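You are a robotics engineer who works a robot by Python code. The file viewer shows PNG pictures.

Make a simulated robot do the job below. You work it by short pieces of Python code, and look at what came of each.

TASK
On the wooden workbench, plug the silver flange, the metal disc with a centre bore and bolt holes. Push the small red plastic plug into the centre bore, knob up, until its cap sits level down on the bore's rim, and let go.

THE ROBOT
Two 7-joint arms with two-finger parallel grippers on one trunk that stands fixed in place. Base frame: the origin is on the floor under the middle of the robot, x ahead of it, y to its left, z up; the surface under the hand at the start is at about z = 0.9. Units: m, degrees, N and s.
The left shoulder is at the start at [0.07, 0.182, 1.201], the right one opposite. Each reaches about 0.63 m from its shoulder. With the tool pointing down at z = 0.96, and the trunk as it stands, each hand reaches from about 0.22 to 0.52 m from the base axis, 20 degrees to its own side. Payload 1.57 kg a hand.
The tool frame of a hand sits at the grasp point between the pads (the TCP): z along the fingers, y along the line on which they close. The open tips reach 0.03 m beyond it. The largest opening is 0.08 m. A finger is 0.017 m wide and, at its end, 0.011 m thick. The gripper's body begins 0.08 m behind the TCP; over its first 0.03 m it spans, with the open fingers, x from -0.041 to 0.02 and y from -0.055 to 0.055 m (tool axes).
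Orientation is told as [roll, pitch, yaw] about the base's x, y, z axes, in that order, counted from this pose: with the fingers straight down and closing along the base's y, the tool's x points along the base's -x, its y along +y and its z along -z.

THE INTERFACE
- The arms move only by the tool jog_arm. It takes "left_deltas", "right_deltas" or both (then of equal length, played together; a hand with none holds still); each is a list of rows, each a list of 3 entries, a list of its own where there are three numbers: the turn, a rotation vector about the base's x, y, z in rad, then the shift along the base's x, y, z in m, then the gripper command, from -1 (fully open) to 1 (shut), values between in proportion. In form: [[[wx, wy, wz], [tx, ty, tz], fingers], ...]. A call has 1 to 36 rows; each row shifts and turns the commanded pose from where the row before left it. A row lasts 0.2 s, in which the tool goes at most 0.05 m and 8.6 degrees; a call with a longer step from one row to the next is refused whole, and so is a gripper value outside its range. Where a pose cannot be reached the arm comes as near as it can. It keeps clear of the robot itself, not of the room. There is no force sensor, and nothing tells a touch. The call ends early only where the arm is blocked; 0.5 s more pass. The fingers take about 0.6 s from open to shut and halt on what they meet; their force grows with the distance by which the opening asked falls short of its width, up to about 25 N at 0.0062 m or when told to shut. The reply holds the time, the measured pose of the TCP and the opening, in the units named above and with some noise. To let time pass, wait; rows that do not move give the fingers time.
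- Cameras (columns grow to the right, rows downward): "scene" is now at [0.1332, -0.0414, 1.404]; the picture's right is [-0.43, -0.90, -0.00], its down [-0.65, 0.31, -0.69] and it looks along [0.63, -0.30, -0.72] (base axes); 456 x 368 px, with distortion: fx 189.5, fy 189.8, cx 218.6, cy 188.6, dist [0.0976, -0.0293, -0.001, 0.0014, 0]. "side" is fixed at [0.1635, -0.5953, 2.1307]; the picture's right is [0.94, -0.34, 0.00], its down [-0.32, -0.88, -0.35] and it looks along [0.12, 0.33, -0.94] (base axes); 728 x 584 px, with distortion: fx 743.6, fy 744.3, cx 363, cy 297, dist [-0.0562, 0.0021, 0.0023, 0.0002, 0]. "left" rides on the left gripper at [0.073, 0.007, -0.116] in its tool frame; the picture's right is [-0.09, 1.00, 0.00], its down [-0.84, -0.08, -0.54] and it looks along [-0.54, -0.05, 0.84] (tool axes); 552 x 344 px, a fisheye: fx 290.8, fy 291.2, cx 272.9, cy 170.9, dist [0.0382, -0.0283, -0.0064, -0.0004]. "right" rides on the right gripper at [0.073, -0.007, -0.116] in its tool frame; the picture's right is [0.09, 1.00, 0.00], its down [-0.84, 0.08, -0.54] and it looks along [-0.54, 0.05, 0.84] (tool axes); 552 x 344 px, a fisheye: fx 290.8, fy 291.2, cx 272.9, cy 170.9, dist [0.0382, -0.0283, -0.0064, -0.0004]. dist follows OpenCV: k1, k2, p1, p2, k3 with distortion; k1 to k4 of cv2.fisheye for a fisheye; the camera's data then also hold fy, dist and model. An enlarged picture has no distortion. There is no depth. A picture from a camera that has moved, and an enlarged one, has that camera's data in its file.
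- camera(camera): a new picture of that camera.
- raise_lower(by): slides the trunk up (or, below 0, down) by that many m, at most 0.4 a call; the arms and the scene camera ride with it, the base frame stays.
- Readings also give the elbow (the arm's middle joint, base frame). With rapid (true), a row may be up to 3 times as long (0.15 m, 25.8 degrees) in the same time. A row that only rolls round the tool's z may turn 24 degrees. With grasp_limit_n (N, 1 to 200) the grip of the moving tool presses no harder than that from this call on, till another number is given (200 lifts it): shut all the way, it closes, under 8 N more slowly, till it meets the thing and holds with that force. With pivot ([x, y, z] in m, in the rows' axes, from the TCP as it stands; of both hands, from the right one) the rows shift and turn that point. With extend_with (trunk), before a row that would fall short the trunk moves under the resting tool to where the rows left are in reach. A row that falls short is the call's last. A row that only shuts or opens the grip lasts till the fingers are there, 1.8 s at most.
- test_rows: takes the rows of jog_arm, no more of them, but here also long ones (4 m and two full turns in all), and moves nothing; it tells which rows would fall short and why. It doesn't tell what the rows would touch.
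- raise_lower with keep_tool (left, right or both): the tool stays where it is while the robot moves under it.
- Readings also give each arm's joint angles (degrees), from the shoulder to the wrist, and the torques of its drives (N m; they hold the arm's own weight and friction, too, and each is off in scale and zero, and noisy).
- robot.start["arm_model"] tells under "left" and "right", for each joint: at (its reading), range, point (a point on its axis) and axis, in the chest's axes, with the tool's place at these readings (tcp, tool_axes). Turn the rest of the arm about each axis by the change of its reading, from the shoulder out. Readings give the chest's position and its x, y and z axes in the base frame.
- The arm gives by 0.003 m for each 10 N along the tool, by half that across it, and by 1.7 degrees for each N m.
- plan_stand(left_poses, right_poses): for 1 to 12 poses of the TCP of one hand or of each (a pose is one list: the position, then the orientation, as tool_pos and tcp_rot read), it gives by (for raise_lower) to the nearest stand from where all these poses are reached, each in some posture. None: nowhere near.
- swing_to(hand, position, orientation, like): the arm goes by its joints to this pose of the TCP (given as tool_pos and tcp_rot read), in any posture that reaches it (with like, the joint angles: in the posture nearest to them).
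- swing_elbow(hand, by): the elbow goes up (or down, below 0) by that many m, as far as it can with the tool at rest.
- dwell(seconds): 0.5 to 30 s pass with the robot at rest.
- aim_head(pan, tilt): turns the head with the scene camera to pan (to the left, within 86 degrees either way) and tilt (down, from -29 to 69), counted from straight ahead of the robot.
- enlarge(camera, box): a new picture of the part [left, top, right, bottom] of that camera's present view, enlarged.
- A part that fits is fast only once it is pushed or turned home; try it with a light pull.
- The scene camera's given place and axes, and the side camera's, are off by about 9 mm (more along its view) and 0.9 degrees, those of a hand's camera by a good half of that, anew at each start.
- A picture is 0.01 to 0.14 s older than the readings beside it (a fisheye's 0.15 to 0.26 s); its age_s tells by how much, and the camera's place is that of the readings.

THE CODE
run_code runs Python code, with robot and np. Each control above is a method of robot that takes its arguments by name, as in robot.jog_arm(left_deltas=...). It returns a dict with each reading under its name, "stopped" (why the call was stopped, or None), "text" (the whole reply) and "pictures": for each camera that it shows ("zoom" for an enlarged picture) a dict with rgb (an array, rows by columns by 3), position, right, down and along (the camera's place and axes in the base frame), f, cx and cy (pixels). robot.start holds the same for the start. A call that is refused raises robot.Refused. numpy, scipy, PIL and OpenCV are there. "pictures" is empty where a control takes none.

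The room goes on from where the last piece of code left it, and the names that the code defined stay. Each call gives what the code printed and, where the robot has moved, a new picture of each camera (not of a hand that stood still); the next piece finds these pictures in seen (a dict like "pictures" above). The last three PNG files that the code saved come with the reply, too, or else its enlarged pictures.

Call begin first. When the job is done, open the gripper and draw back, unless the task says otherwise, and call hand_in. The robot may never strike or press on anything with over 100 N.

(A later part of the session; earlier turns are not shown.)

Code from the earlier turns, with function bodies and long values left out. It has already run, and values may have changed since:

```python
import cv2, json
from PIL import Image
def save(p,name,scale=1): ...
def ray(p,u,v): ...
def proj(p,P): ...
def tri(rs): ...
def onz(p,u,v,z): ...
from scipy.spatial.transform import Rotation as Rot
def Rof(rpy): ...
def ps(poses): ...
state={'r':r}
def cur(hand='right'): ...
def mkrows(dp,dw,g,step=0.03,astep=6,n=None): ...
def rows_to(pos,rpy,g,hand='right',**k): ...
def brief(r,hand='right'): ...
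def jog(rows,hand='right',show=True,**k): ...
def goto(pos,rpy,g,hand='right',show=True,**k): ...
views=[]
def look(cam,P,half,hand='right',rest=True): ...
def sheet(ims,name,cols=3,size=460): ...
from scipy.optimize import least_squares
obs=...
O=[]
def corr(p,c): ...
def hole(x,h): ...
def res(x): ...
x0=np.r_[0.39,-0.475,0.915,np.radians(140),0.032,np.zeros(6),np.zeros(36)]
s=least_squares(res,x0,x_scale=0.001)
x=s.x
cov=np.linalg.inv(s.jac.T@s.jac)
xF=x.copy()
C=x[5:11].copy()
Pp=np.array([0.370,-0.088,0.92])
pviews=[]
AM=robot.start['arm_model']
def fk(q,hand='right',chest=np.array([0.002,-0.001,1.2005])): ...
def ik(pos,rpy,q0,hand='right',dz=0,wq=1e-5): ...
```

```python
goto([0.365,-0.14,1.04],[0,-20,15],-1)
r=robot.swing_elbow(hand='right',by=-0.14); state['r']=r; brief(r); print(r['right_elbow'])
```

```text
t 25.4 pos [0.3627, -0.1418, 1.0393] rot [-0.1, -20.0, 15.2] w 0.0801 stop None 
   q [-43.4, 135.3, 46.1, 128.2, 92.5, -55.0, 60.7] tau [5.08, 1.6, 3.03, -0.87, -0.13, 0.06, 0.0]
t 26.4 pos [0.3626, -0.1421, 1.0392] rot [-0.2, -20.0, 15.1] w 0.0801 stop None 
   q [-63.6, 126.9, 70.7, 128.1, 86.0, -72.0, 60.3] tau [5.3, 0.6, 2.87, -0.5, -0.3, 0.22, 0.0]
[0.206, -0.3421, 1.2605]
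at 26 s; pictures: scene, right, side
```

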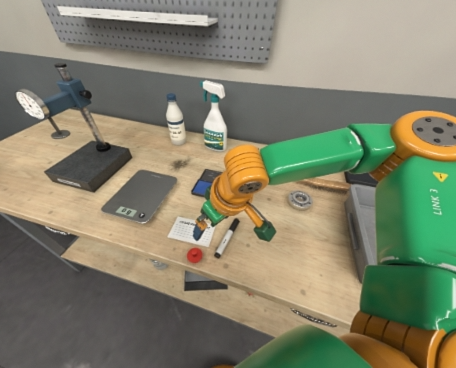

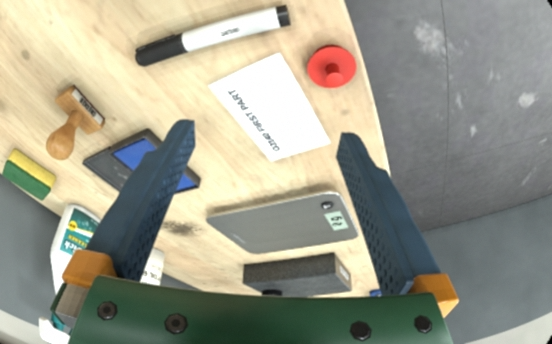

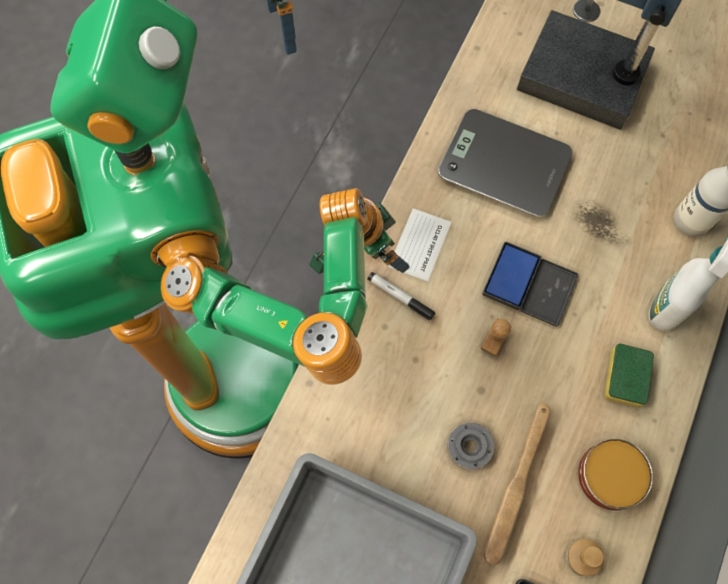

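```python
qa=np.array(state['r']['right_joint angles'])
for pos,rpy in [([0.36,-0.30,1.10],[0,-20,-15]),([0.36,-0.16,1.10],[0,-20,10]),([0.36,-0.38,1.10],[0,-20,-30])]:
    q1,e1,el1=ik(np.array(pos),rpy,np.array([-20,110,20,110,90,-70,55.]))
    q2,e2,el2=ik(np.array(pos),rpy,np.array([70,60,-55,110,70,-90,50.]))
    print(pos,q1,e1,el1,q2,e2,el2)
    for t in np.linspace(0,1,6):
        p,R,pts=fk(q1+(q2-q1)*t); print('   ',p,pts[3])
```

```text
[0.36, -0.3, 1.1] [-13.7 113.4  26.  115.9  99.9 -76.5  50.8] 0.0 [ 0.1119 -0.3771  1.2895] [  77.6   74.1  -48.6  115.9   83.1 -106.2   51.6] 0.0 [ 0.1472 -0.3862  1.1994]
    [ 0.3602 -0.3001  1.1002] [ 0.1118 -0.3772  1.2894]
    [ 0.3423 -0.3364  1.101 ] [ 0.0866 -0.3899  1.2653]
    [ 0.3324 -0.347   1.0917] [ 0.0796 -0.3973  1.2353]
    [ 0.3345 -0.3381  1.0833] [ 0.091  -0.3991  1.2092]
    [ 0.3456 -0.3191  1.0847] [ 0.1162 -0.3953  1.1954]
    [ 0.3601 -0.2998  1.1001] [ 0.1472 -0.3862  1.1994]
[0.36, -0.16, 1.1] [-28.8 134.4  44.1 123.1 109.6 -61.6  51.7] 0.0 [ 0.1625 -0.3258  1.337 ] [  83.9   50.2  -54.2  123.1   85.7 -108.3   57.8] 0.0 [ 0.2241 -0.3369  1.1979]
    [ 0.3601 -0.1598  1.1   ] [ 0.1626 -0.3257  1.3371]
    [ 0.3547 -0.2588  1.1224] [ 0.1018 -0.3699  1.3075]
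    [ 0.3375 -0.2915  1.1049] [ 0.0792 -0.3949  1.2481]
    [ 0.3388 -0.2637  1.0811] [ 0.1049 -0.3973  1.1922]
    [ 0.3502 -0.2077  1.0787] [ 0.1637 -0.3769  1.171 ]
    [ 0.3601 -0.1602  1.1002] [ 0.2241 -0.3369  1.198 ]
[0.36, -0.38, 1.1] [ -9.1 107.1  20.  103.1  94.1 -82.8  48.6] 0.0 [ 0.1017 -0.3872  1.2685] [  76.3   80.3  -48.9  103.1   78.  -104.5   47.1] 0.0 [ 0.1251 -0.3932  1.2029]
    [ 0.3598 -0.38    1.0995] [ 0.1018 -0.3872  1.2685]
    [ 0.3417 -0.4033  1.0975] [ 0.0852 -0.394   1.2506]
    [ 0.3331 -0.4101  1.0898] [ 0.0808 -0.3981  1.2299]
    [ 0.3353 -0.4048  1.084 ] [ 0.0881 -0.3992  1.212 ]
    [ 0.3458 -0.3928  1.0862] [ 0.1044 -0.3976  1.2019]
    [ 0.36   -0.3799  1.1001] [ 0.1252 -0.3932  1.2029]
at 26 s; pictures: none, as the robot has not moved
```

```python
goto([0.36,-0.30,1.10],[0,-20,-15],-1)
r=robot.swing_to(hand='right',position=[0.36,-0.30,1.10],orientation=[0,-20,-15],like=[77.6,74.1,-48.6,115.9,83.1,-106.2,51.6]); state['r']=r; brief(r); print(r['right_elbow'])
goto([0.365,-0.095,1.01],[0,-18,15],-1)
pviews.append(look('right',[0.37,-0.0895,0.915],50))
print(state['r']['right_elbow'])
```

```text
t 28.1 pos [0.3599, -0.3017, 1.1012] rot [0.2, -20.2, -15.0] w 0.0801 stop None 
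   q [-38.7, 103.4, 59.0, 116.7, 92.2, -89.9, 52.2] tau [4.24, 3.55, 3.25, -0.58, -0.19, 0.09, -0.05]
t 32.3 pos [0.3606, -0.3007, 1.099] rot [-0.1, -19.8, -15.2] w 0.0801 stop None 
   q [-67.5, 103.6, 94.6, 115.0, 89.9, -100.0, 52.6] tau [3.85, 1.27, 3.13, -0.38, -0.2, 0.23, -0.05]
[0.1357, -0.389, 1.2189]
t 34.9 pos [0.3659, -0.0932, 1.0116] rot [0.0, -18.2, 15.1] w 0.0801 stop None 
   q [-59.9, 144.9, 59.8, 122.7, 86.7, -60.6, 71.3] tau [5.47, -0.14, 2.95, -0.82, -0.22, 0.1, -0.03]
[0.2379, -0.2919, 1.2833]
at 35 s; pictures: scene, right, side, 091_zoom.png
```

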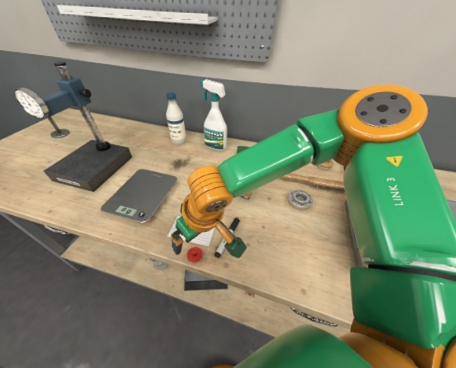

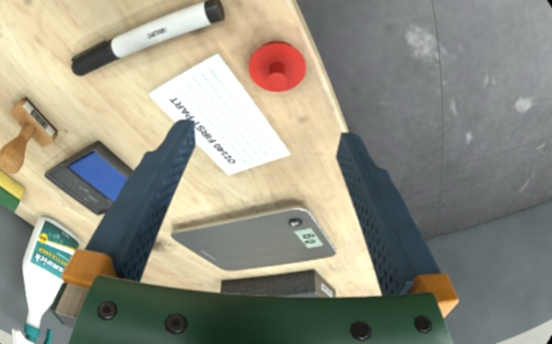

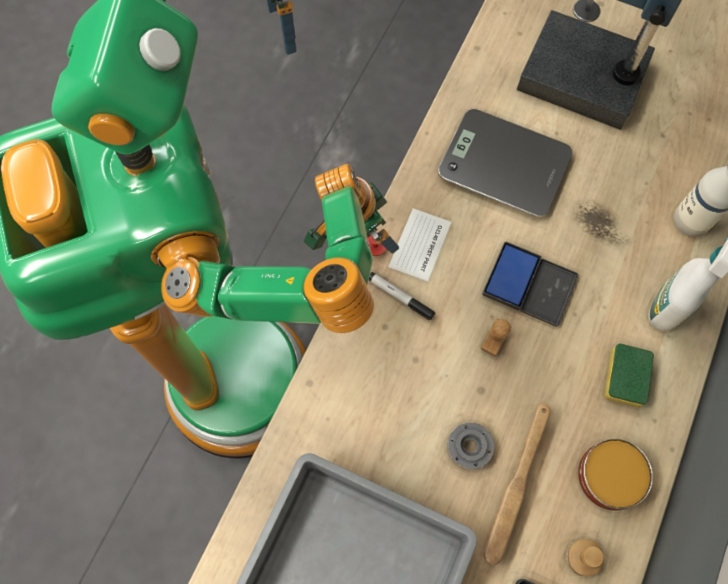

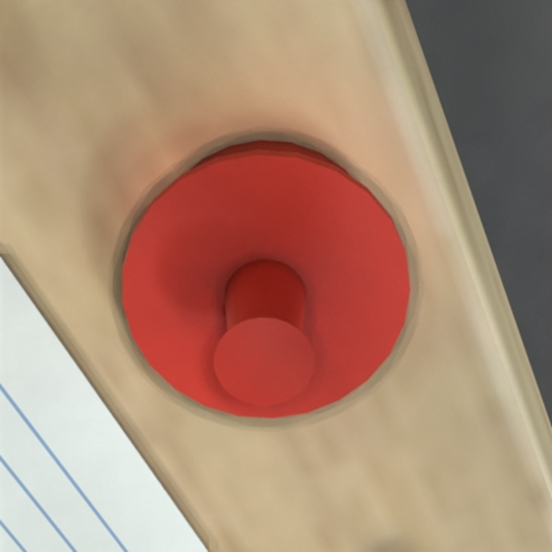

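```python
goto([0.36,-0.14,1.06],[0,-18,10],-1)
goto([0.31,-0.39,1.06],[0,-20,-35],-1)
print(state['r']['right_elbow'])
r=robot.swing_elbow(hand='right',by=-0.1); state['r']=r; brief(r); print(r['right_elbow'])
```

```text
t 36.4 pos [0.3595, -0.1423, 1.06] rot [0.1, -18.0, 10.3] w 0.0801 stop None 
   q [-48.9, 132.2, 60.3, 125.3, 97.2, -68.3, 62.2] tau [4.21, 1.34, 2.7, -1.42, -0.26, 0.06, 0.0]
t 38.8 pos [0.3091, -0.3896, 1.0615] rot [0.3, -19.4, -35.3] w 0.0801 stop None 
   q [-28.4, 80.2, 52.4, 118.9, 76.8, -103.4, 52.9] tau [2.2, 5.02, 2.9, 0.3, -0.28, 0.12, 0.0]
[0.0729, -0.401, 1.1716]
t 40.0 pos [0.3092, -0.3898, 1.059] rot [0.2, -19.7, -35.3] w 0.0801 stop None 
   q [2.9, 70.4, 29.7, 119.0, 68.2, -115.4, 48.6] tau [2.27, 4.8, 2.49, 0.74, -0.23, 0.23, -0.02]
[0.0934, -0.3933, 1.1341]
at 40 s; pictures: scene, right, side
```

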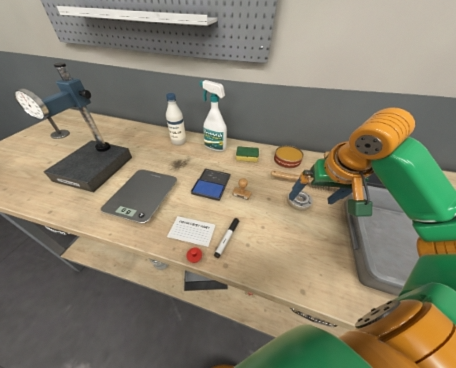

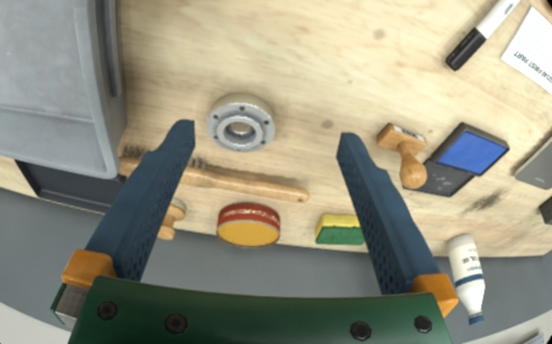

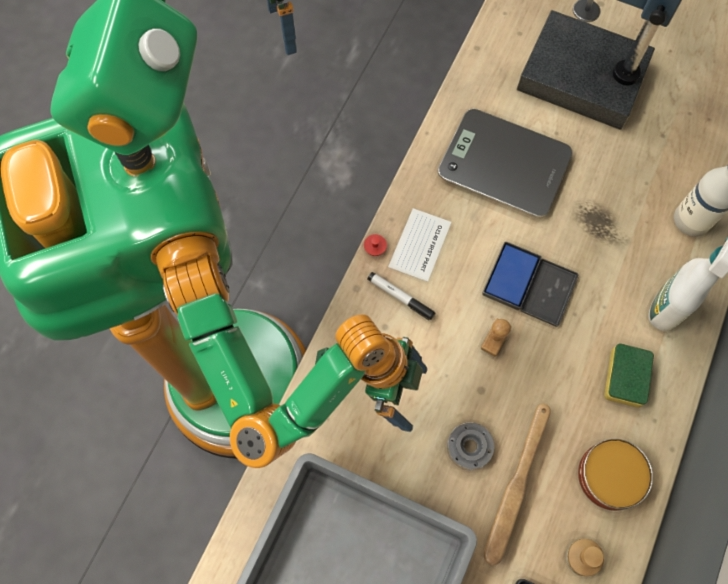

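```python
views.append(look('right',[0.391,-0.481,0.915],50))
goto([0.35,-0.27,1.02],[0,-20,-15],-1)
print(state['r']['right_elbow'])
if state['r']['right_joint angles'][1]<90:
    goto([0.36,-0.09,1.0],[0,-18,5],-1)
    pviews.append(look('right',[0.37,-0.0895,0.915],50))
    print(state['r']['right_elbow'])
```

```text
t 42.9 pos [0.3502, -0.2688, 1.0209] rot [0.0, -20.3, -14.9] w 0.0801 stop None 
   q [-25.3, 114.9, 21.3, 129.9, 83.6, -63.1, 70.5] tau [3.29, 2.7, 2.7, -0.74, -0.26, 0.19, -0.03]
[0.1301, -0.3763, 1.2764]
at 43 s; pictures: scene, right, side, 101_zoom.png
```

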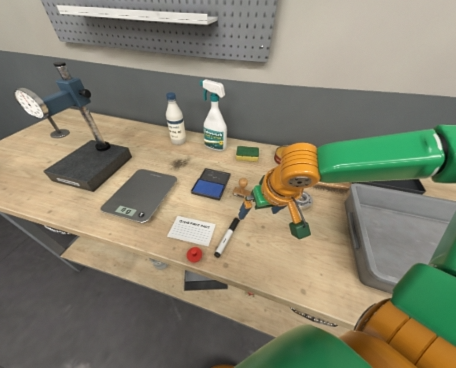

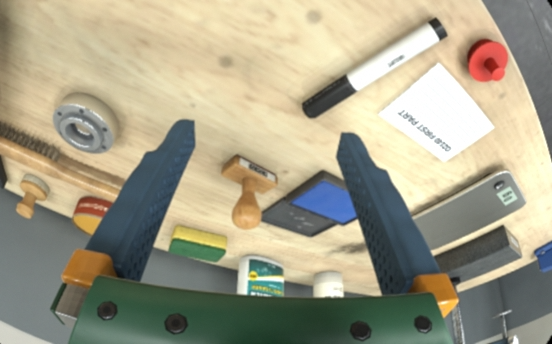

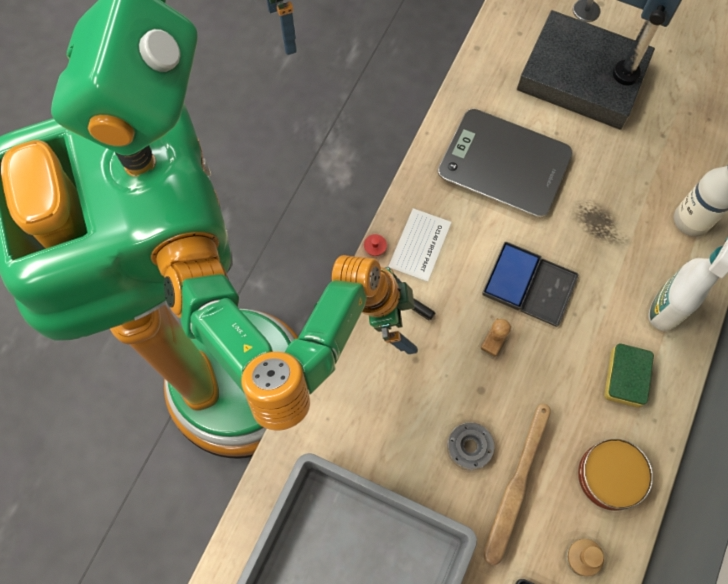

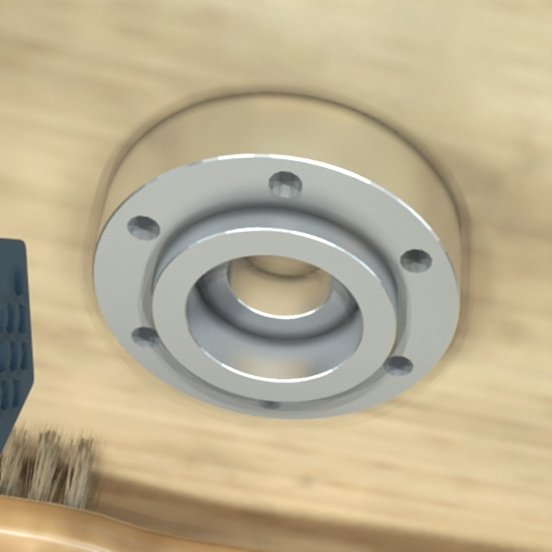

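```python
for dz in (0,-0.05,-0.1):
    for yaw in (15,40,60,80):
        print(dz,yaw,ik(np.array([0.365,-0.095,0.943]),[0,-20,yaw],np.array([-30,120,45,120,90,-60,40.]),dz=dz))
    print(dz,'flange',ik(np.array([0.385,-0.475,0.955]),[0,-20,-43],np.array([-35,110,17,80,94,-57,46.]),dz=dz))
    print(dz,'flange 17',ik(np.array([0.385,-0.475,0.955]),[0,-17,-43],np.array([-35,110,17,80,94,-57,46.]),dz=dz))
```

```text
0 15 (array([-66. , 147. ,  45.2, 124.1,  65.4, -46.5,  84. ]), 0.0117, array([ 0.2513, -0.2864,  1.2649]))
0 40 (array([-66. , 145.9,  42.8, 119.4,  73.7, -37.2,  49.8]), 0.0, array([ 0.2493, -0.2906,  1.2634]))
0 60 (array([-66. , 144. ,  41.8, 113.8,  92.3, -32.5,  10.5]), 0.0, array([ 0.2458, -0.297 ,  1.2615]))
0 80 (array([-66. , 146.1,  39.9, 105.7, 116.5, -33.3, -31.8]), 0.0, array([ 0.2495, -0.2906,  1.2626]))
0 flange (array([-53.1, 112.6,  20.2,  73.9,  99.8, -46.2,  43.9]), 0.0, array([ 0.1551, -0.3794,  1.2391]))
0 flange 17 (array([-57.2, 114.3,  23.5,  68.5, 106.5, -49.2,  37.7]), 0.0, array([ 0.1632, -0.3761,  1.2371]))
-0.05 15 (array([-60.1, 147. ,  52.7, 124.4,  78.9, -54. ,  77.4]), 0.0, array([ 0.2434, -0.2848,  1.2857]))
-0.05 40 (array([-57.9, 141.9,  48.3, 121.8,  87.8, -44.1,  40.2]), 0.0, array([ 0.2318, -0.3024,  1.2854]))
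-0.05 60 (array([-61.8, 137.9,  51.7, 116.1,  99.8, -45.1,   5.5]), 0.0, array([ 0.2293, -0.3142,  1.2712]))
-0.05 80 (array([-65.9, 137.7,  55.4, 108. , 112.1, -49.9, -27.2]), 0.0, array([ 0.2335, -0.3141,  1.2608]))
-0.05 flange (array([-40. , 111.3,  18.8,  75.6,  98.7, -57.2,  41.8]), 0.0, array([ 0.1413, -0.3815,  1.2536]))
-0.05 flange 17 (array([-44.7, 113.5,  22. ,  70. , 104.6, -59.4,  36.8]), 0.0, array([ 0.151 , -0.3776,  1.254 ]))
-0.1 15 (array([-48. , 146.9,  53.1, 123.4,  94.6, -54.8,  68.6]), 0.0, array([ 0.2218, -0.2848,  1.3202]))
-0.1 40 (array([-49.9, 139.8,  52.9, 120.9, 101.3, -51.1,  32.2]), 0.0, array([ 0.2147, -0.3079,  1.3058]))
-0.1 60 (array([-55.2, 136. ,  57.3, 115.1, 109.4, -54. ,   1.4]), 0.0, array([ 0.2163, -0.3188,  1.2884]))
-0.1 80 (array([-61.6, 135.6,  63.2, 107.1, 116.8, -60.6, -27.1]), 0.0, array([ 0.224 , -0.3192,  1.2732]))
-0.1 flange (array([-31.6, 113. ,  19.7,  73.7, 100.4, -66.8,  38.6]), 0.0, array([ 0.1359, -0.3788,  1.2687]))
-0.1 flange 17 (array([-36.6, 115.3,  22.7,  67.7, 105.6, -69. ,  34.2]), 0.0, array([ 0.1464, -0.3745,  1.27  ]))
at 43 s; pictures: none, as the robot has not moved
```

```python
r=robot.raise_lower(by=-0.07,keep_tool='right'); state['r']=r; brief(r); print(r['chest position'])
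PP=np.array([0.37,-0.0895,0.915])
for pos,rpy in [([0.37,-0.125,1.03],[0,-10,60]),([0.355,-0.105,0.99],[0,-18,85]),([0.36,-0.105,0.985],[0,-18,50])]:
    try: goto(pos,rpy,-1)
    except RuntimeError: continue
    pviews.append(look('right',PP,50))
sheet([v['z']['rgb'] for v in pviews],'a.png')
```

```text
t 44.7 pos [0.3499, -0.2693, 1.0208] rot [0.0, -20.3, -14.9] w 0.0801 stop None 
   q [-13.9, 117.2, 27.0, 124.4, 100.1, -73.6, 61.1] tau [3.07, 3.41, 2.75, -1.08, -0.31, 0.24, 0.0]
[0.0023, -0.0006, 1.1286]
t 48.6 pos [0.3701, -0.1249, 1.0299] rot [-0.1, -9.7, 60.0] w 0.0801 stop None 
   q [-42.7, 143.2, 54.4, 101.3, 126.8, -71.6, -10.5] tau [5.63, 1.41, 2.86, -1.32, 0.05, 0.23, -0.01]
t 50.5 pos [0.3541, -0.1051, 0.9905] rot [0.0, -17.9, 85.2] w 0.0801 stop None 
   q [-52.5, 136.4, 57.7, 107.9, 124.2, -63.1, -34.5] tau [5.85, 0.99, 3.1, -1.06, 0.19, 0.14, 0.01]
t 52.5 pos [0.3602, -0.1047, 0.9857] rot [0.0, -18.4, 49.7] w 0.0801 stop None 
   q [-43.3, 139.2, 48.6, 118.7, 113.5, -51.5, 12.4] tau [4.5, 0.9, 2.96, -1.72, 0.06, 0.21, -0.09]
at 53 s; pictures: scene, right, left, side, a.png
```

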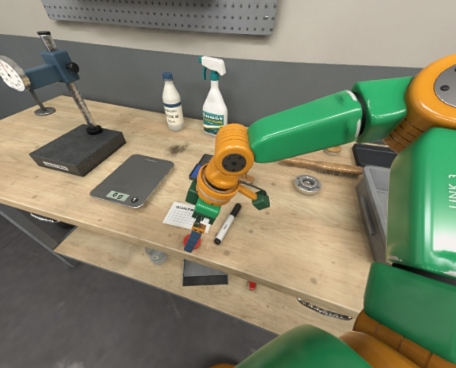

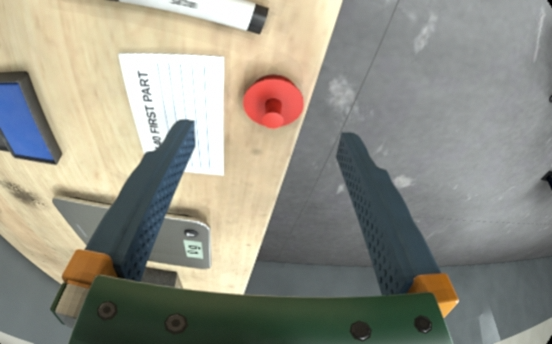

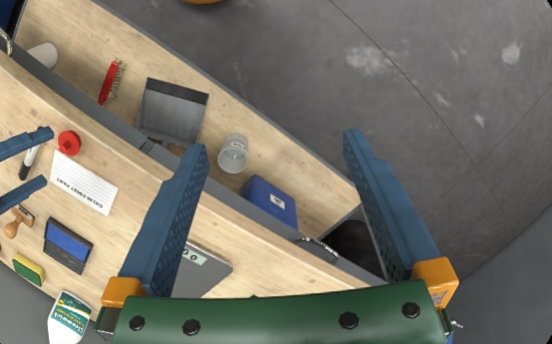

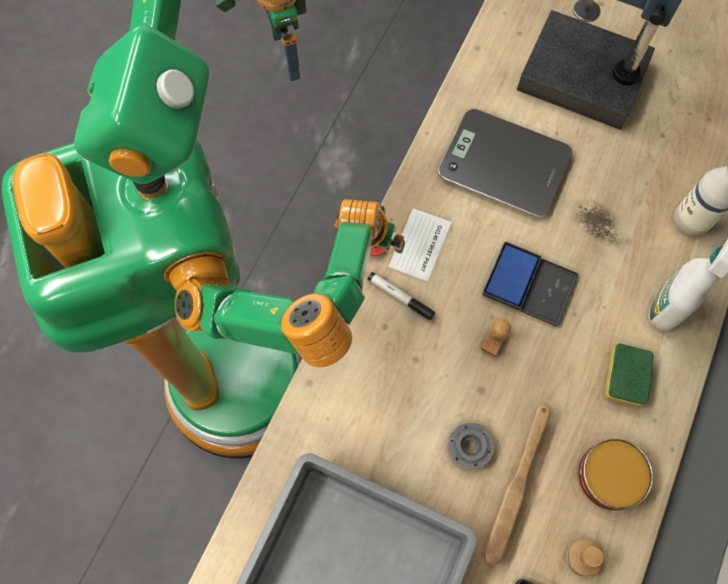

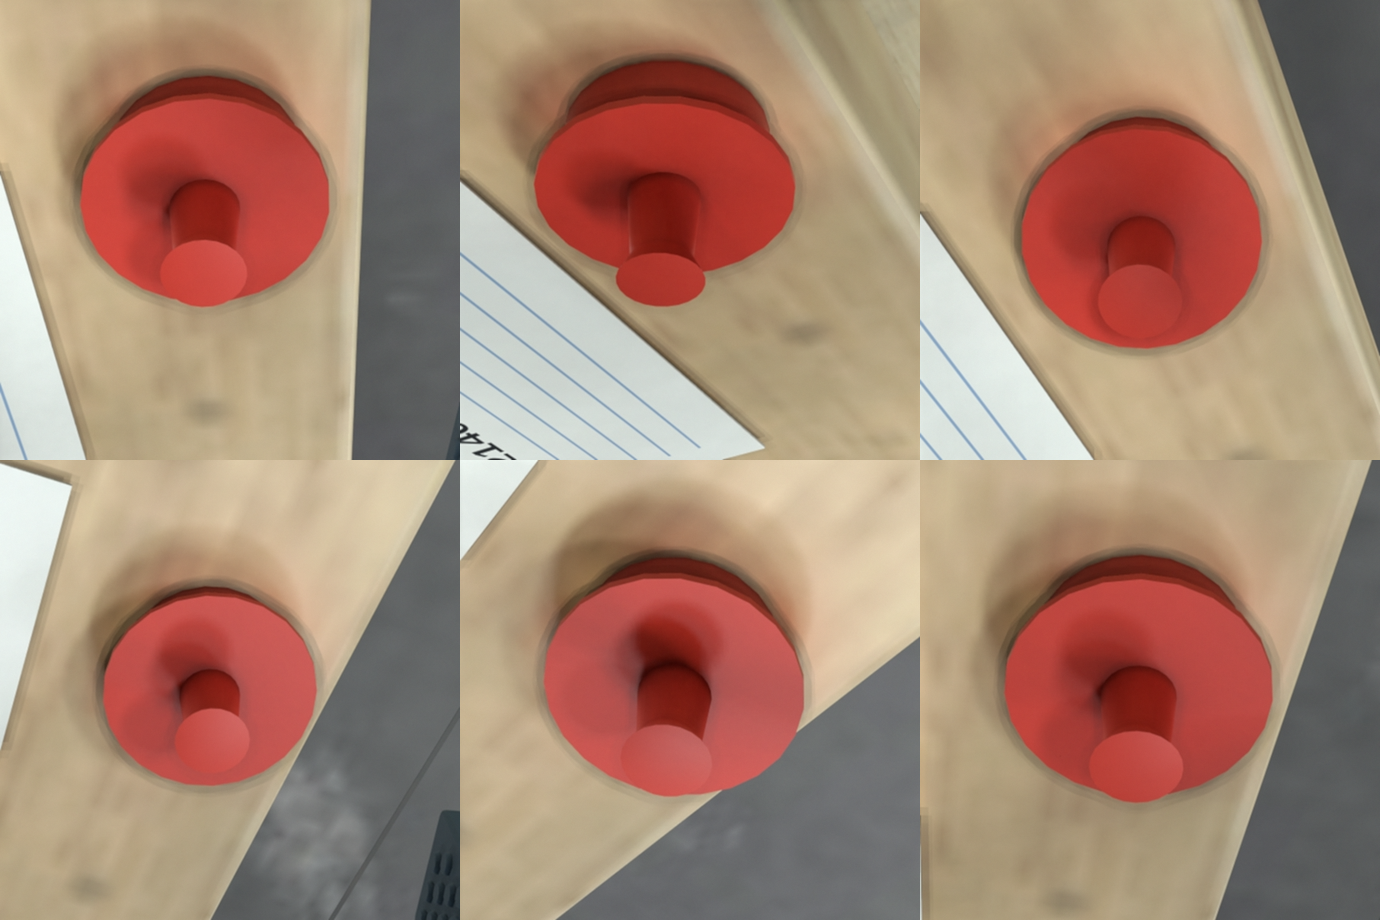

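```python
from scipy.spatial import ConvexHull
def redmask(rgb):
    a=np.asarray(rgb).astype(float)
    m=((a[...,0]>1.85*a[...,1])&(a[...,0]>35)).astype(np.uint8)
    m=cv2.morphologyEx(m,cv2.MORPH_CLOSE,np.ones((3,3),np.uint8))
    return m
def redcont(rgb,n=70):
    m=redmask(rgb); cs,_=cv2.findContours(m,cv2.RETR_EXTERNAL,cv2.CHAIN_APPROX_NONE)
    c=max(cs,key=cv2.contourArea)[:,0].astype(float)
    return c[::max(1,len(c)//n)]
TH=np.linspace(0,2*np.pi,72,endpoint=False)
def circ(c,r,R=np.eye(3)): return np.asarray(c)+r*(np.cos(TH)[:,None]*R[:,0]+np.sin(TH)[:,None]*R[:,1])
def sd_hull(pts,Q):
    h=ConvexHull(pts); return (Q@h.equations[:,:2].T+h.equations[:,2]).max(1)
conts=[redcont(v['z']['rgb']) for v in pviews]
ktop=[(203.5,273),(660.5,279.5),(1140.5,301.5),(212,740),(666,760),(1136,766)]
ktop=[((u-(i%3)*460+.5)*1.2-.5,(v-(i//3)*460+.5)*1.2-.5) for i,(u,v) in enumerate(ktop)]
O2=O+[(6,0,285,184),(6,1,415.5,260.5),(6,2,399,365.5),(6,5,143.5,227.5)]
def plug_sd(q,c,ax,g,Q):
    # c: cap top centre, ax: frame, g: rc,tc,rb,hb,rk,hk
    rc,tc,rb,hb,rk,hk=g; n=ax[:,2]
    s1=sd_hull(proj(q,np.r_[circ(c,rc,ax),circ(c-n*tc,rc,ax)]),Q)
    s2=sd_hull(proj(q,np.r_[circ(c-n*tc,rb,ax),circ(c-n*hb,rb,ax)]),Q)
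    s3=sd_hull(proj(q,circ(c+n*hk,rk,ax)),Q)
    return np.minimum(np.minimum(s1,s2),s3)
nV=len(views); nP=len(pviews)
def res2(x):
    out=[]; c=x[5:11]; pv=x[20:].reshape(-1,6)
    qs=[corr(corr(v['z'],c),pv[i]) for i,v in enumerate(views+pviews)]
    for i,h,u,v in O2: out+=list((proj(qs[i],hole(x,h))[0]-[u,v])/0.7)
    for i in range(nP):
        q=qs[nV+i]
        out+=list((plug_sd(q,x[11:14],np.eye(3),x[14:20],conts[i])+0.5)/2.0)
        out+=list((proj(q,x[11:14]+[0,0,x[19]])[0]-ktop[i])/1.0)
    out+=list(c[:3]/np.radians(0.5))+list(c[3:]/0.003)+[(x[15]-0.0015)/0.0003]
    out+=list((pv[:,:3]/np.radians(0.08)).ravel())+list((pv[:,3:]/0.0003).ravel())
    return np.array(out)
x0=np.r_[xF[:11],0.37,-0.0895,0.910,0.0205,0.0015,0.018,0.011,0.0068,0.018,np.zeros(6*(nV+nP))]
s=least_squares(res2,x0,x_scale=0.001,max_nfev=15)
x=s.x; cov=np.linalg.inv(s.jac.T@s.jac); sd=np.sqrt(np.diag(cov))
print('flange',x[:5],sd[:5]); print('cam',np.degrees(x[5:8]),x[8:11],sd[5:11]); print('plug',x[11:20],sd[11:20]); print(s.cost,len(s.fun)); print(x[20:].reshape(-1,6))
xA=x.copy(); C=x[5:11].copy(); G=x[14:20].copy(); PC=x[11:14].copy()
```

```text
flange [ 0.3909 -0.4806  0.9181  2.4694  0.0314] [0.0005 0.0004 0.0013 0.0041 0.0002]
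cam [-0.3175  0.1422  0.37  ] [ 0.002  -0.001  -0.0004] [0.0022 0.0032 0.0029 0.0006 0.0011 0.0011]
plug [ 0.3707 -0.0887  0.9116  0.021   0.0015  0.0169  0.0129  0.0071  0.0164] [0.0004 0.0004 0.0012 0.0001 0.0002 0.0001 0.0002 0.0001 0.0002]
42.78888496205852 595
[[ 0.0003  0.0005  0.0002  0.0001 -0.0001  0.0001]
 [ 0.0005 -0.0002  0.0002  0.     -0.0001 -0.0001]
 [-0.0011  0.0005 -0.0001  0.      0.0002  0.0001]
 [-0.0013 -0.0003 -0.0002 -0.      0.0003  0.    ]
 [-0.      0.0001  0.0003  0.     -0.      0.0001]
 [ 0.0009  0.0011 -0.0001  0.0001 -0.0001  0.    ]
 [ 0.0006 -0.0021 -0.0001 -0.0003 -0.0001 -0.0002]
 [-0.0007  0.0007  0.0002  0.0001  0.0002 -0.0002]
 [-0.001   0.0021  0.0004  0.0005  0.0002 -0.    ]
 [ 0.0024 -0.0012 -0.0003 -0.0003 -0.0006  0.0002]
 [-0.0003 -0.0006 -0.     -0.0001  0.0001 -0.0001]
 [-0.0008  0.001   0.0001  0.0003  0.0002 -0.0002]
 [ 0.0004 -0.0016 -0.0003 -0.0004 -0.0001  0.0003]]
at 53 s; pictures: none, as the robot has not moved
```

```python
fo=robot.enlarge(camera='right',box=[150,90,390,200])['pictures']['zoom']; po=cur()
jog([[[0,0,0],[0,0,0],0.25]]*4)
state['r']=robot.dwell(seconds=0.5)
fc=robot.enlarge(camera='right',box=[205,70,335,200])['pictures']['zoom']; pc=cur()
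save(fo,'a.png',2); save(fc,'b.png',2)
lz=look('left',cur()[0]+[0,0,-0.04],45)
save(lz['z'],'c.png',2)
```

```text
t 54.4 pos [0.3598, -0.1052, 0.9854] rot [0.1, -18.2, 49.9] w 0.03 stop None 
   q [-43.4, 139.1, 48.6, 118.6, 113.7, -51.7, 12.1] tau [4.95, 0.95, 2.85, -1.35, -0.05, 0.26, -0.03]
at 55 s; pictures: scene, right, side, a.png, b.png, c.png
```

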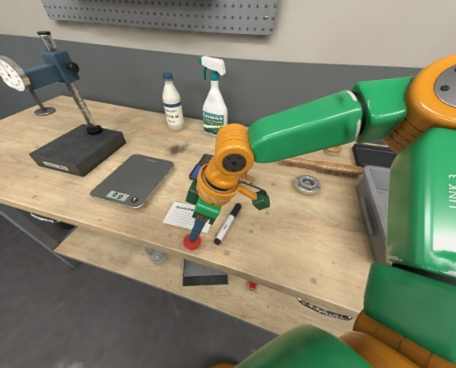

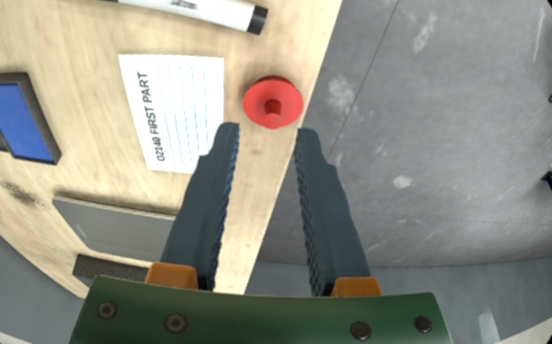

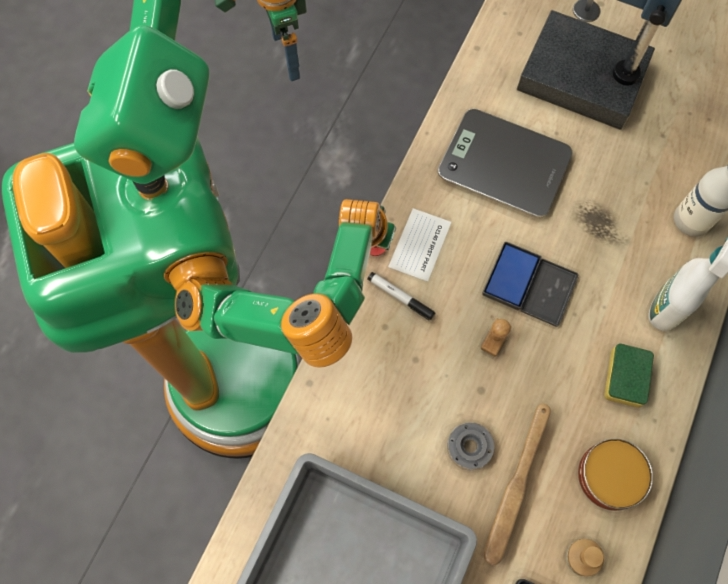

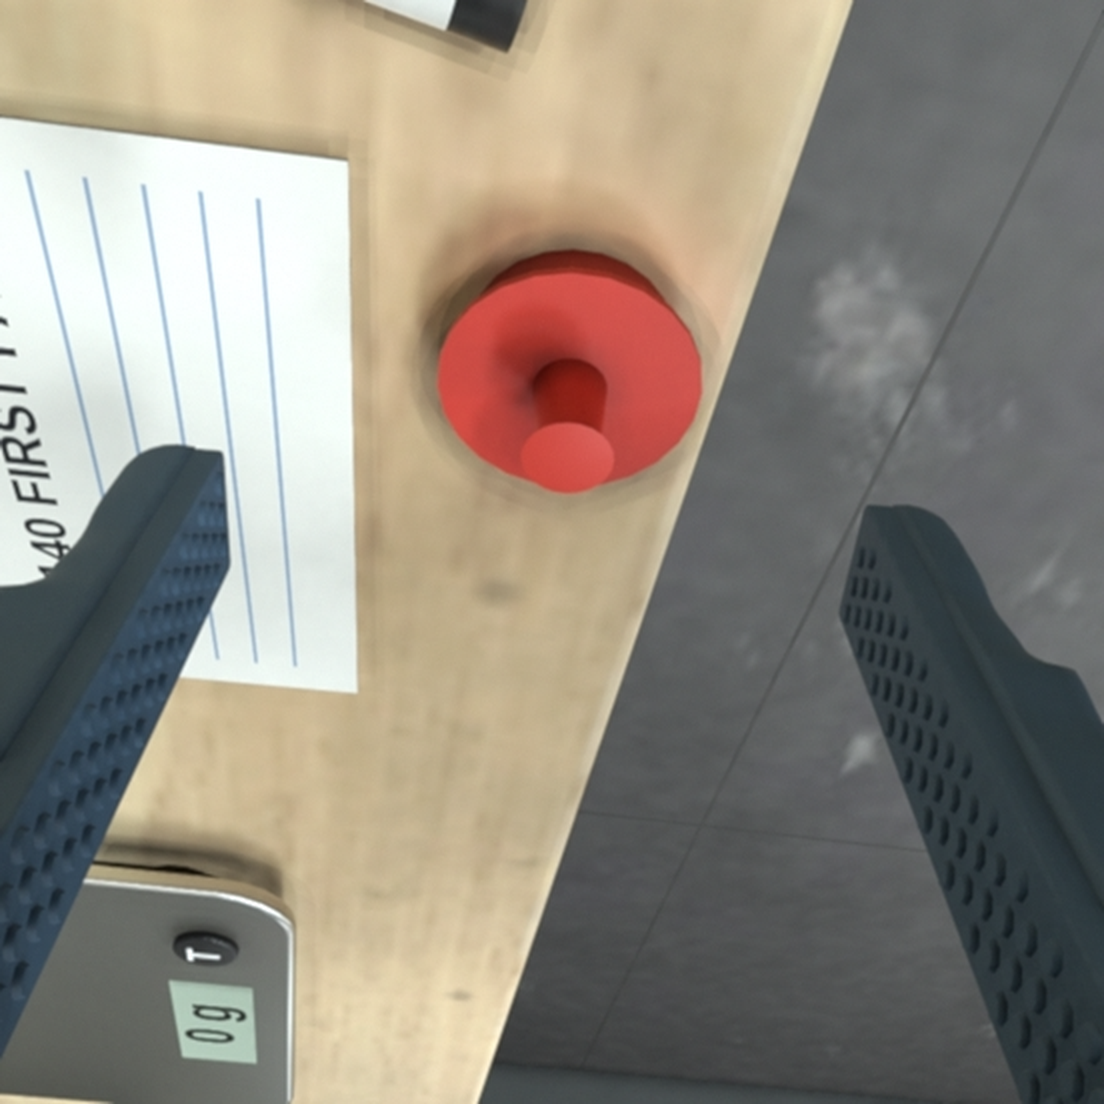

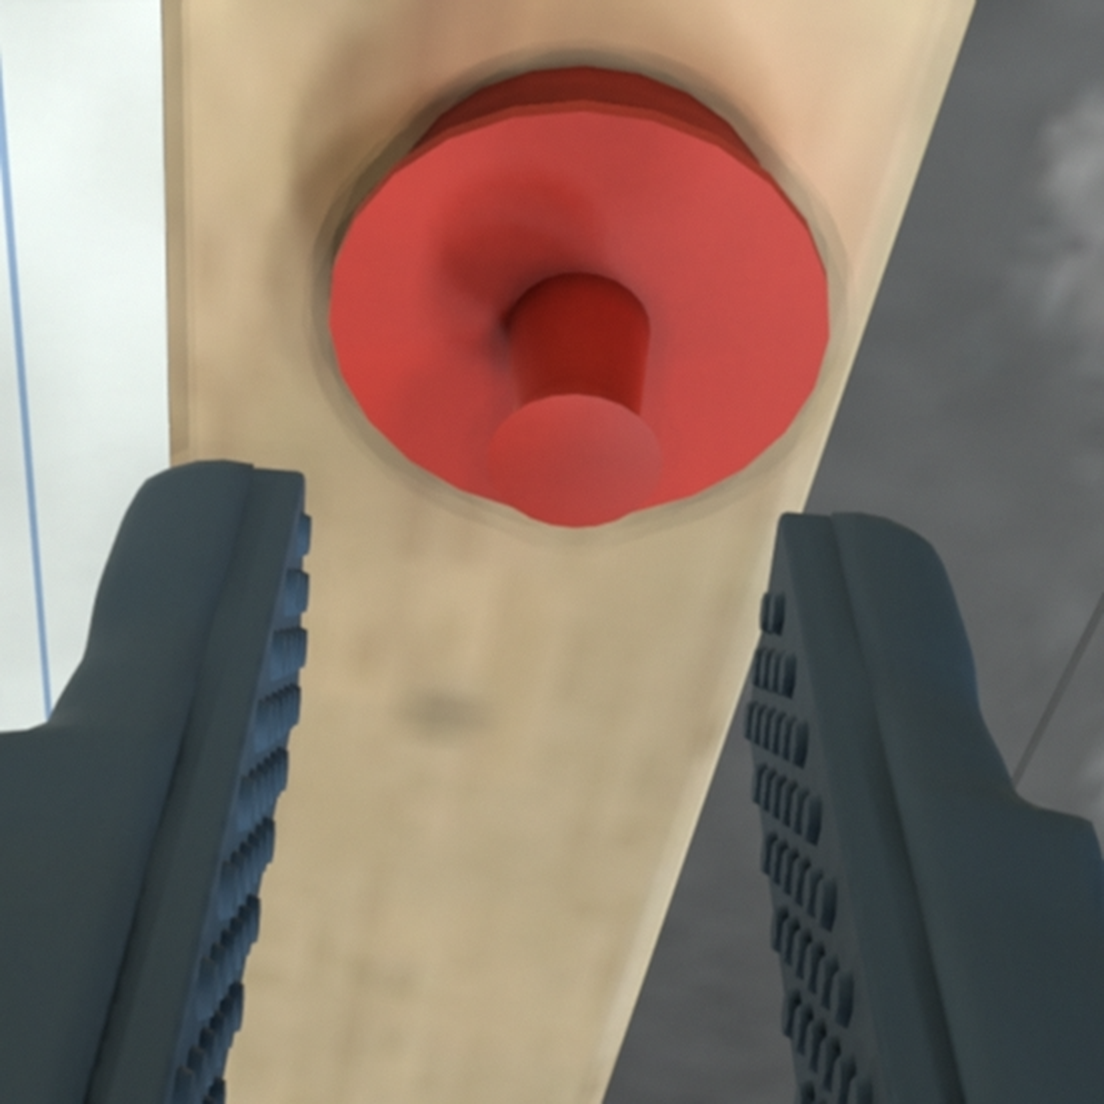

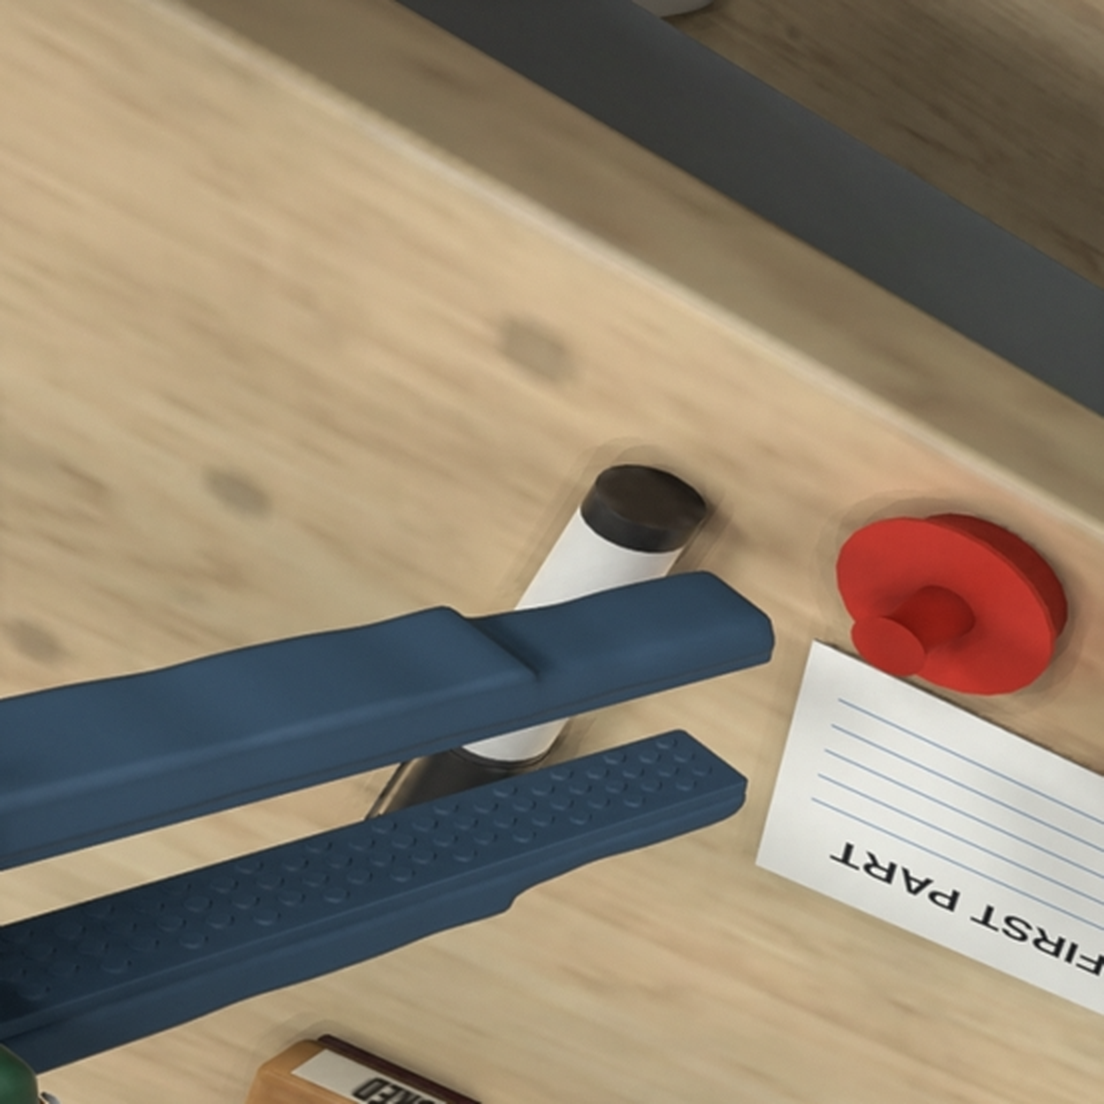

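```python
def tool_ray(p,pose,u,v):
    o,d=ray(corr(p,C),u,v); return pose[1].T@(o-pose[0]),pose[1].T@d
def h2(u,v): return ((u+.5)/2-.5,(v+.5)/2-.5)
for nm,a,b,sg in [('L near',(221,452),(304,474),-1),('R near',(866,506),(780,513),1)]:
    o1,d1=tool_ray(fo,po,*h2(*a)); o2,d2=tool_ray(fc,pc,*h2(*b))
    print(nm,tri([(o1-sg*np.array([0,0.04,0]),d1),(o2-sg*np.array([0,0.015,0]),d2)]))
for nm,a,sg in [('L near',(221,452),-1),('R near',(866,506),1),('L far',(230,567),-1),('R far',(839,616),1)]:
    o,d=tool_ray(fo,po,*h2(*a)); print(nm,o+d*(0.03-o[2])/d[2])
o1,d1=tool_ray(fo,po,*h2(230,567)); o2,d2=tool_ray(fo,po,*h2(839,616))
print(tri([(o1+[0,0.0408,0],d1),(o2-[0,0.0408,0],d2)]))
for pitch in (-15,-16,-18,-20):
    for yaw in (-43,):
        print(pitch, ik(np.array([0.386,-0.476,0.95]),[0,pitch,yaw],np.array([-35,110,17,80,94,-57,46.]),dz=-0.07))
```

```text
L near (array([ 0.0101, -0.0013,  0.0299]), [0.0, 0.0])
R near (array([0.0095, 0.0006, 0.0304]), [0.0001, 0.0001])
L near [ 0.01   -0.0414  0.03  ]
R near [0.0096 0.0405 0.03  ]
L far [-0.0062 -0.0412  0.03  ]
R far [-0.0069  0.0405  0.03  ]
(array([-0.0065, -0.0004,  0.0298]), [0.0003, 0.0003])
-15 (array([-45.8, 115.6,  24.5,  64.7, 108.7, -64.2,  32.4]), 0.0, array([ 0.1574, -0.3737,  1.2581]))
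-16 (array([-44.1, 114.8,  23.4,  66.8, 107. , -63.2,  34. ]), 0.0, array([ 0.1538, -0.3752,  1.2585]))
-18 (array([-40.9, 113.3,  21.3,  70.9, 103.3, -61.5,  37.3]), 0.0, array([ 0.1468, -0.378 ,  1.2586]))
-20 (array([-37.7, 111.8,  19.3,  74.7,  99.4, -60.1,  40.5]), 0.0, array([ 0.1402, -0.3807,  1.258 ]))
at 55 s; pictures: none, as the robot has not moved
```

```python
YAW=50;PIT=-16
fw=np.array([np.cos(np.radians(YAW)),np.sin(np.radians(YAW)),0])
tg=PC-0.0038*fw; tg[2]=0.9446
goto(tg+[0,0,0.024],[0,PIT,YAW],0.25)
v=look('right',PC,55); 
def fit_plug_upright(v,c0,excl=None):
    q=corr(v['z'],C); Q=redcont(v['z']['rgb'],150)
    s=least_squares(lambda c:plug_sd(q,c,np.eye(3),G,Q)+0.5,c0,x_scale=0.001,loss='cauchy',f_scale=1.0)
    return s.x,np.median(np.abs(s.fun))
def overlay(p,curves,name,scale=2):
    im=cv2.resize(np.asarray(p['rgb']).astype(np.uint8),None,fx=scale,fy=scale,interpolation=cv2.INTER_CUBIC)
    for P,col in curves:
        uv=(proj(p,P)+.5)*scale-.5
        for a in uv: cv2.circle(im,(int(round(a[0])),int(round(a[1]))),1,col,-1)
    Image.fromarray(im).save(name)
c,e=fit_plug_upright(v,PC); print(c,e,'tool',cur()[1].T@(c-cur()[0]),cur()[0])
overlay(corr(v['z'],C),[(circ(PC,G[0]),(0,255,0)),(circ(PC+[0,0,G[5]],G[4]),(0,255,0)),(circ(PC-[0,0,G[3]],G[2]),(0,255,255))],'a.png')
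```

```text
t 56.1 pos [0.3699, -0.0914, 0.9681] rot [0.1, -15.9, 49.8] w 0.03 stop None 
   q [-49.2, 144.7, 50.8, 114.2, 112.3, -51.5, 14.3] tau [5.83, 0.43, 2.79, -1.21, -0.08, 0.29, -0.02]
[ 0.3699 -0.0883  0.911 ] 0.3384004267764027 tool [0.0133 0.0022 0.0558] [ 0.3699 -0.0919  0.9683]
at 57 s; pictures: scene, right, side, a.png
```

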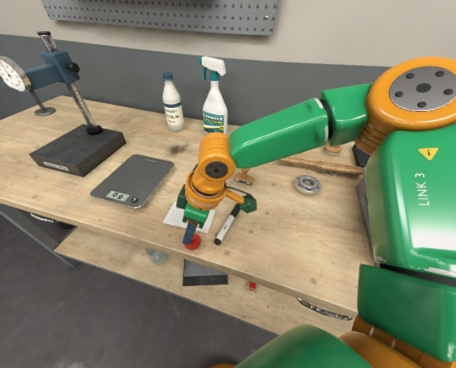

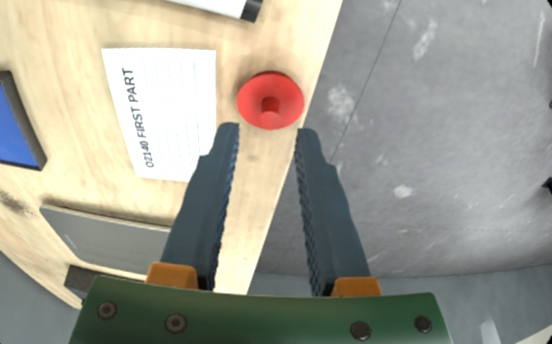

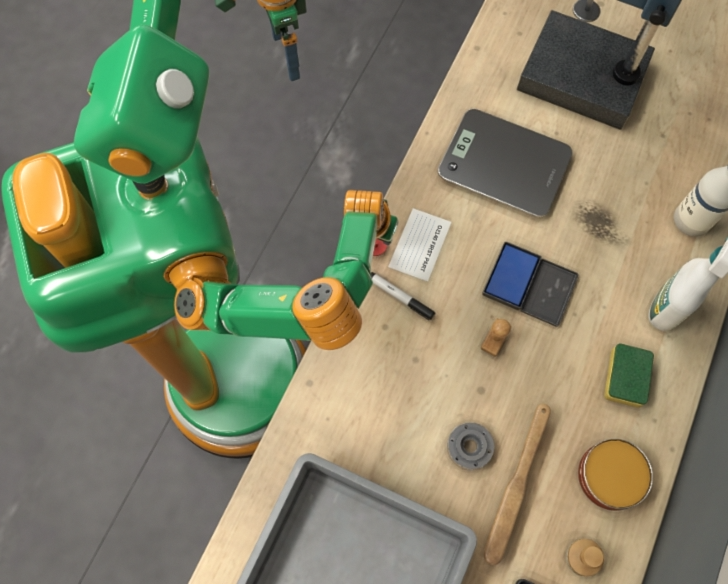

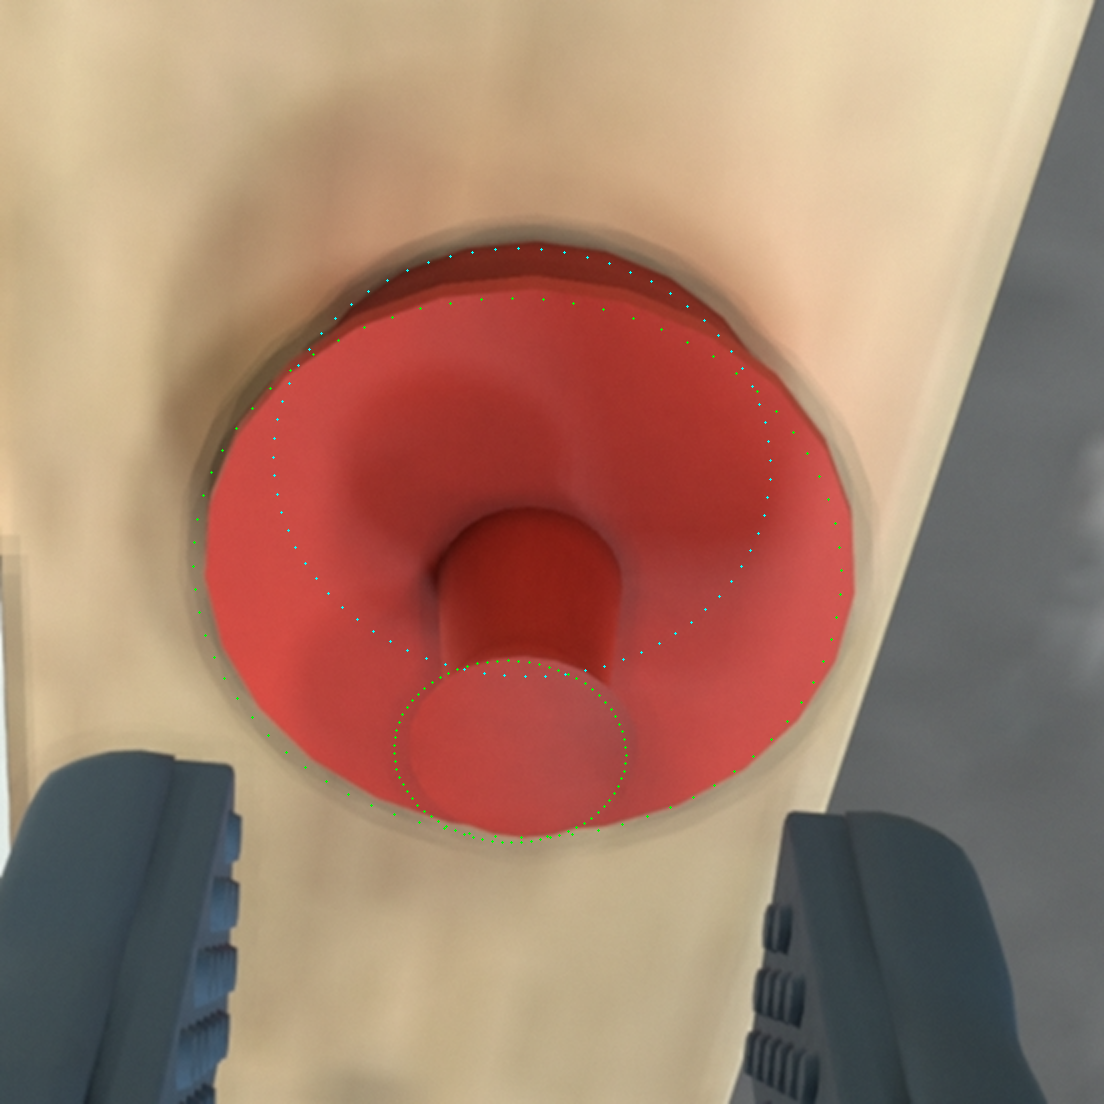

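```python
yt=cur()[1][:,1]
tg=c-0.0038*fw+0.0004*yt; tg[2]=0.9445
goto([tg[0],tg[1],0.962],[0,PIT,YAW],0.25,n=2)
goto(tg,[0,PIT,YAW],0.25,n=4)
v=look('right',PC,55)
c2,e=fit_plug_upright(v,c); print(c2,e,'tool',cur()[1].T@(c2-cur()[0]),cur()[0],tg)
overlay(corr(v['z'],C),[(circ(c2,G[0]),(0,255,0)),(circ(c2+[0,0,G[5]],G[4]),(0,255,0)),(circ(c2-[0,0,G[3]],G[2]),(0,255,255))],'a.png',scale=1.5)
lz=look('left',PC+[0,0,0.01],25,rest=False); save(lz['z'],'b.png',1.5)
```

```text
t 57.3 pos [0.3659, -0.091, 0.962] rot [0.1, -16.3, 49.8] w 0.03 stop None 
   q [-49.6, 144.8, 49.9, 115.4, 110.6, -49.9, 15.8] tau [5.01, 0.92, 2.68, -1.05, -0.12, 0.26, 0.0]
t 58.4 pos [0.3667, -0.0909, 0.9451] rot [0.0, -15.7, 50.3] w 0.03 stop None 
   q [-52.2, 146.2, 48.2, 115.0, 107.9, -47.3, 16.5] tau [5.51, 0.12, 2.39, -0.85, -0.05, 0.15, -0.02]
[ 0.3708 -0.0895  0.9118] 0.5368381671781322 tool [ 0.0054 -0.0023  0.0331] [ 0.3667 -0.0909  0.9451] [ 0.3672 -0.0909  0.9445]
at 59 s; pictures: scene, right, side, a.png, b.png
```

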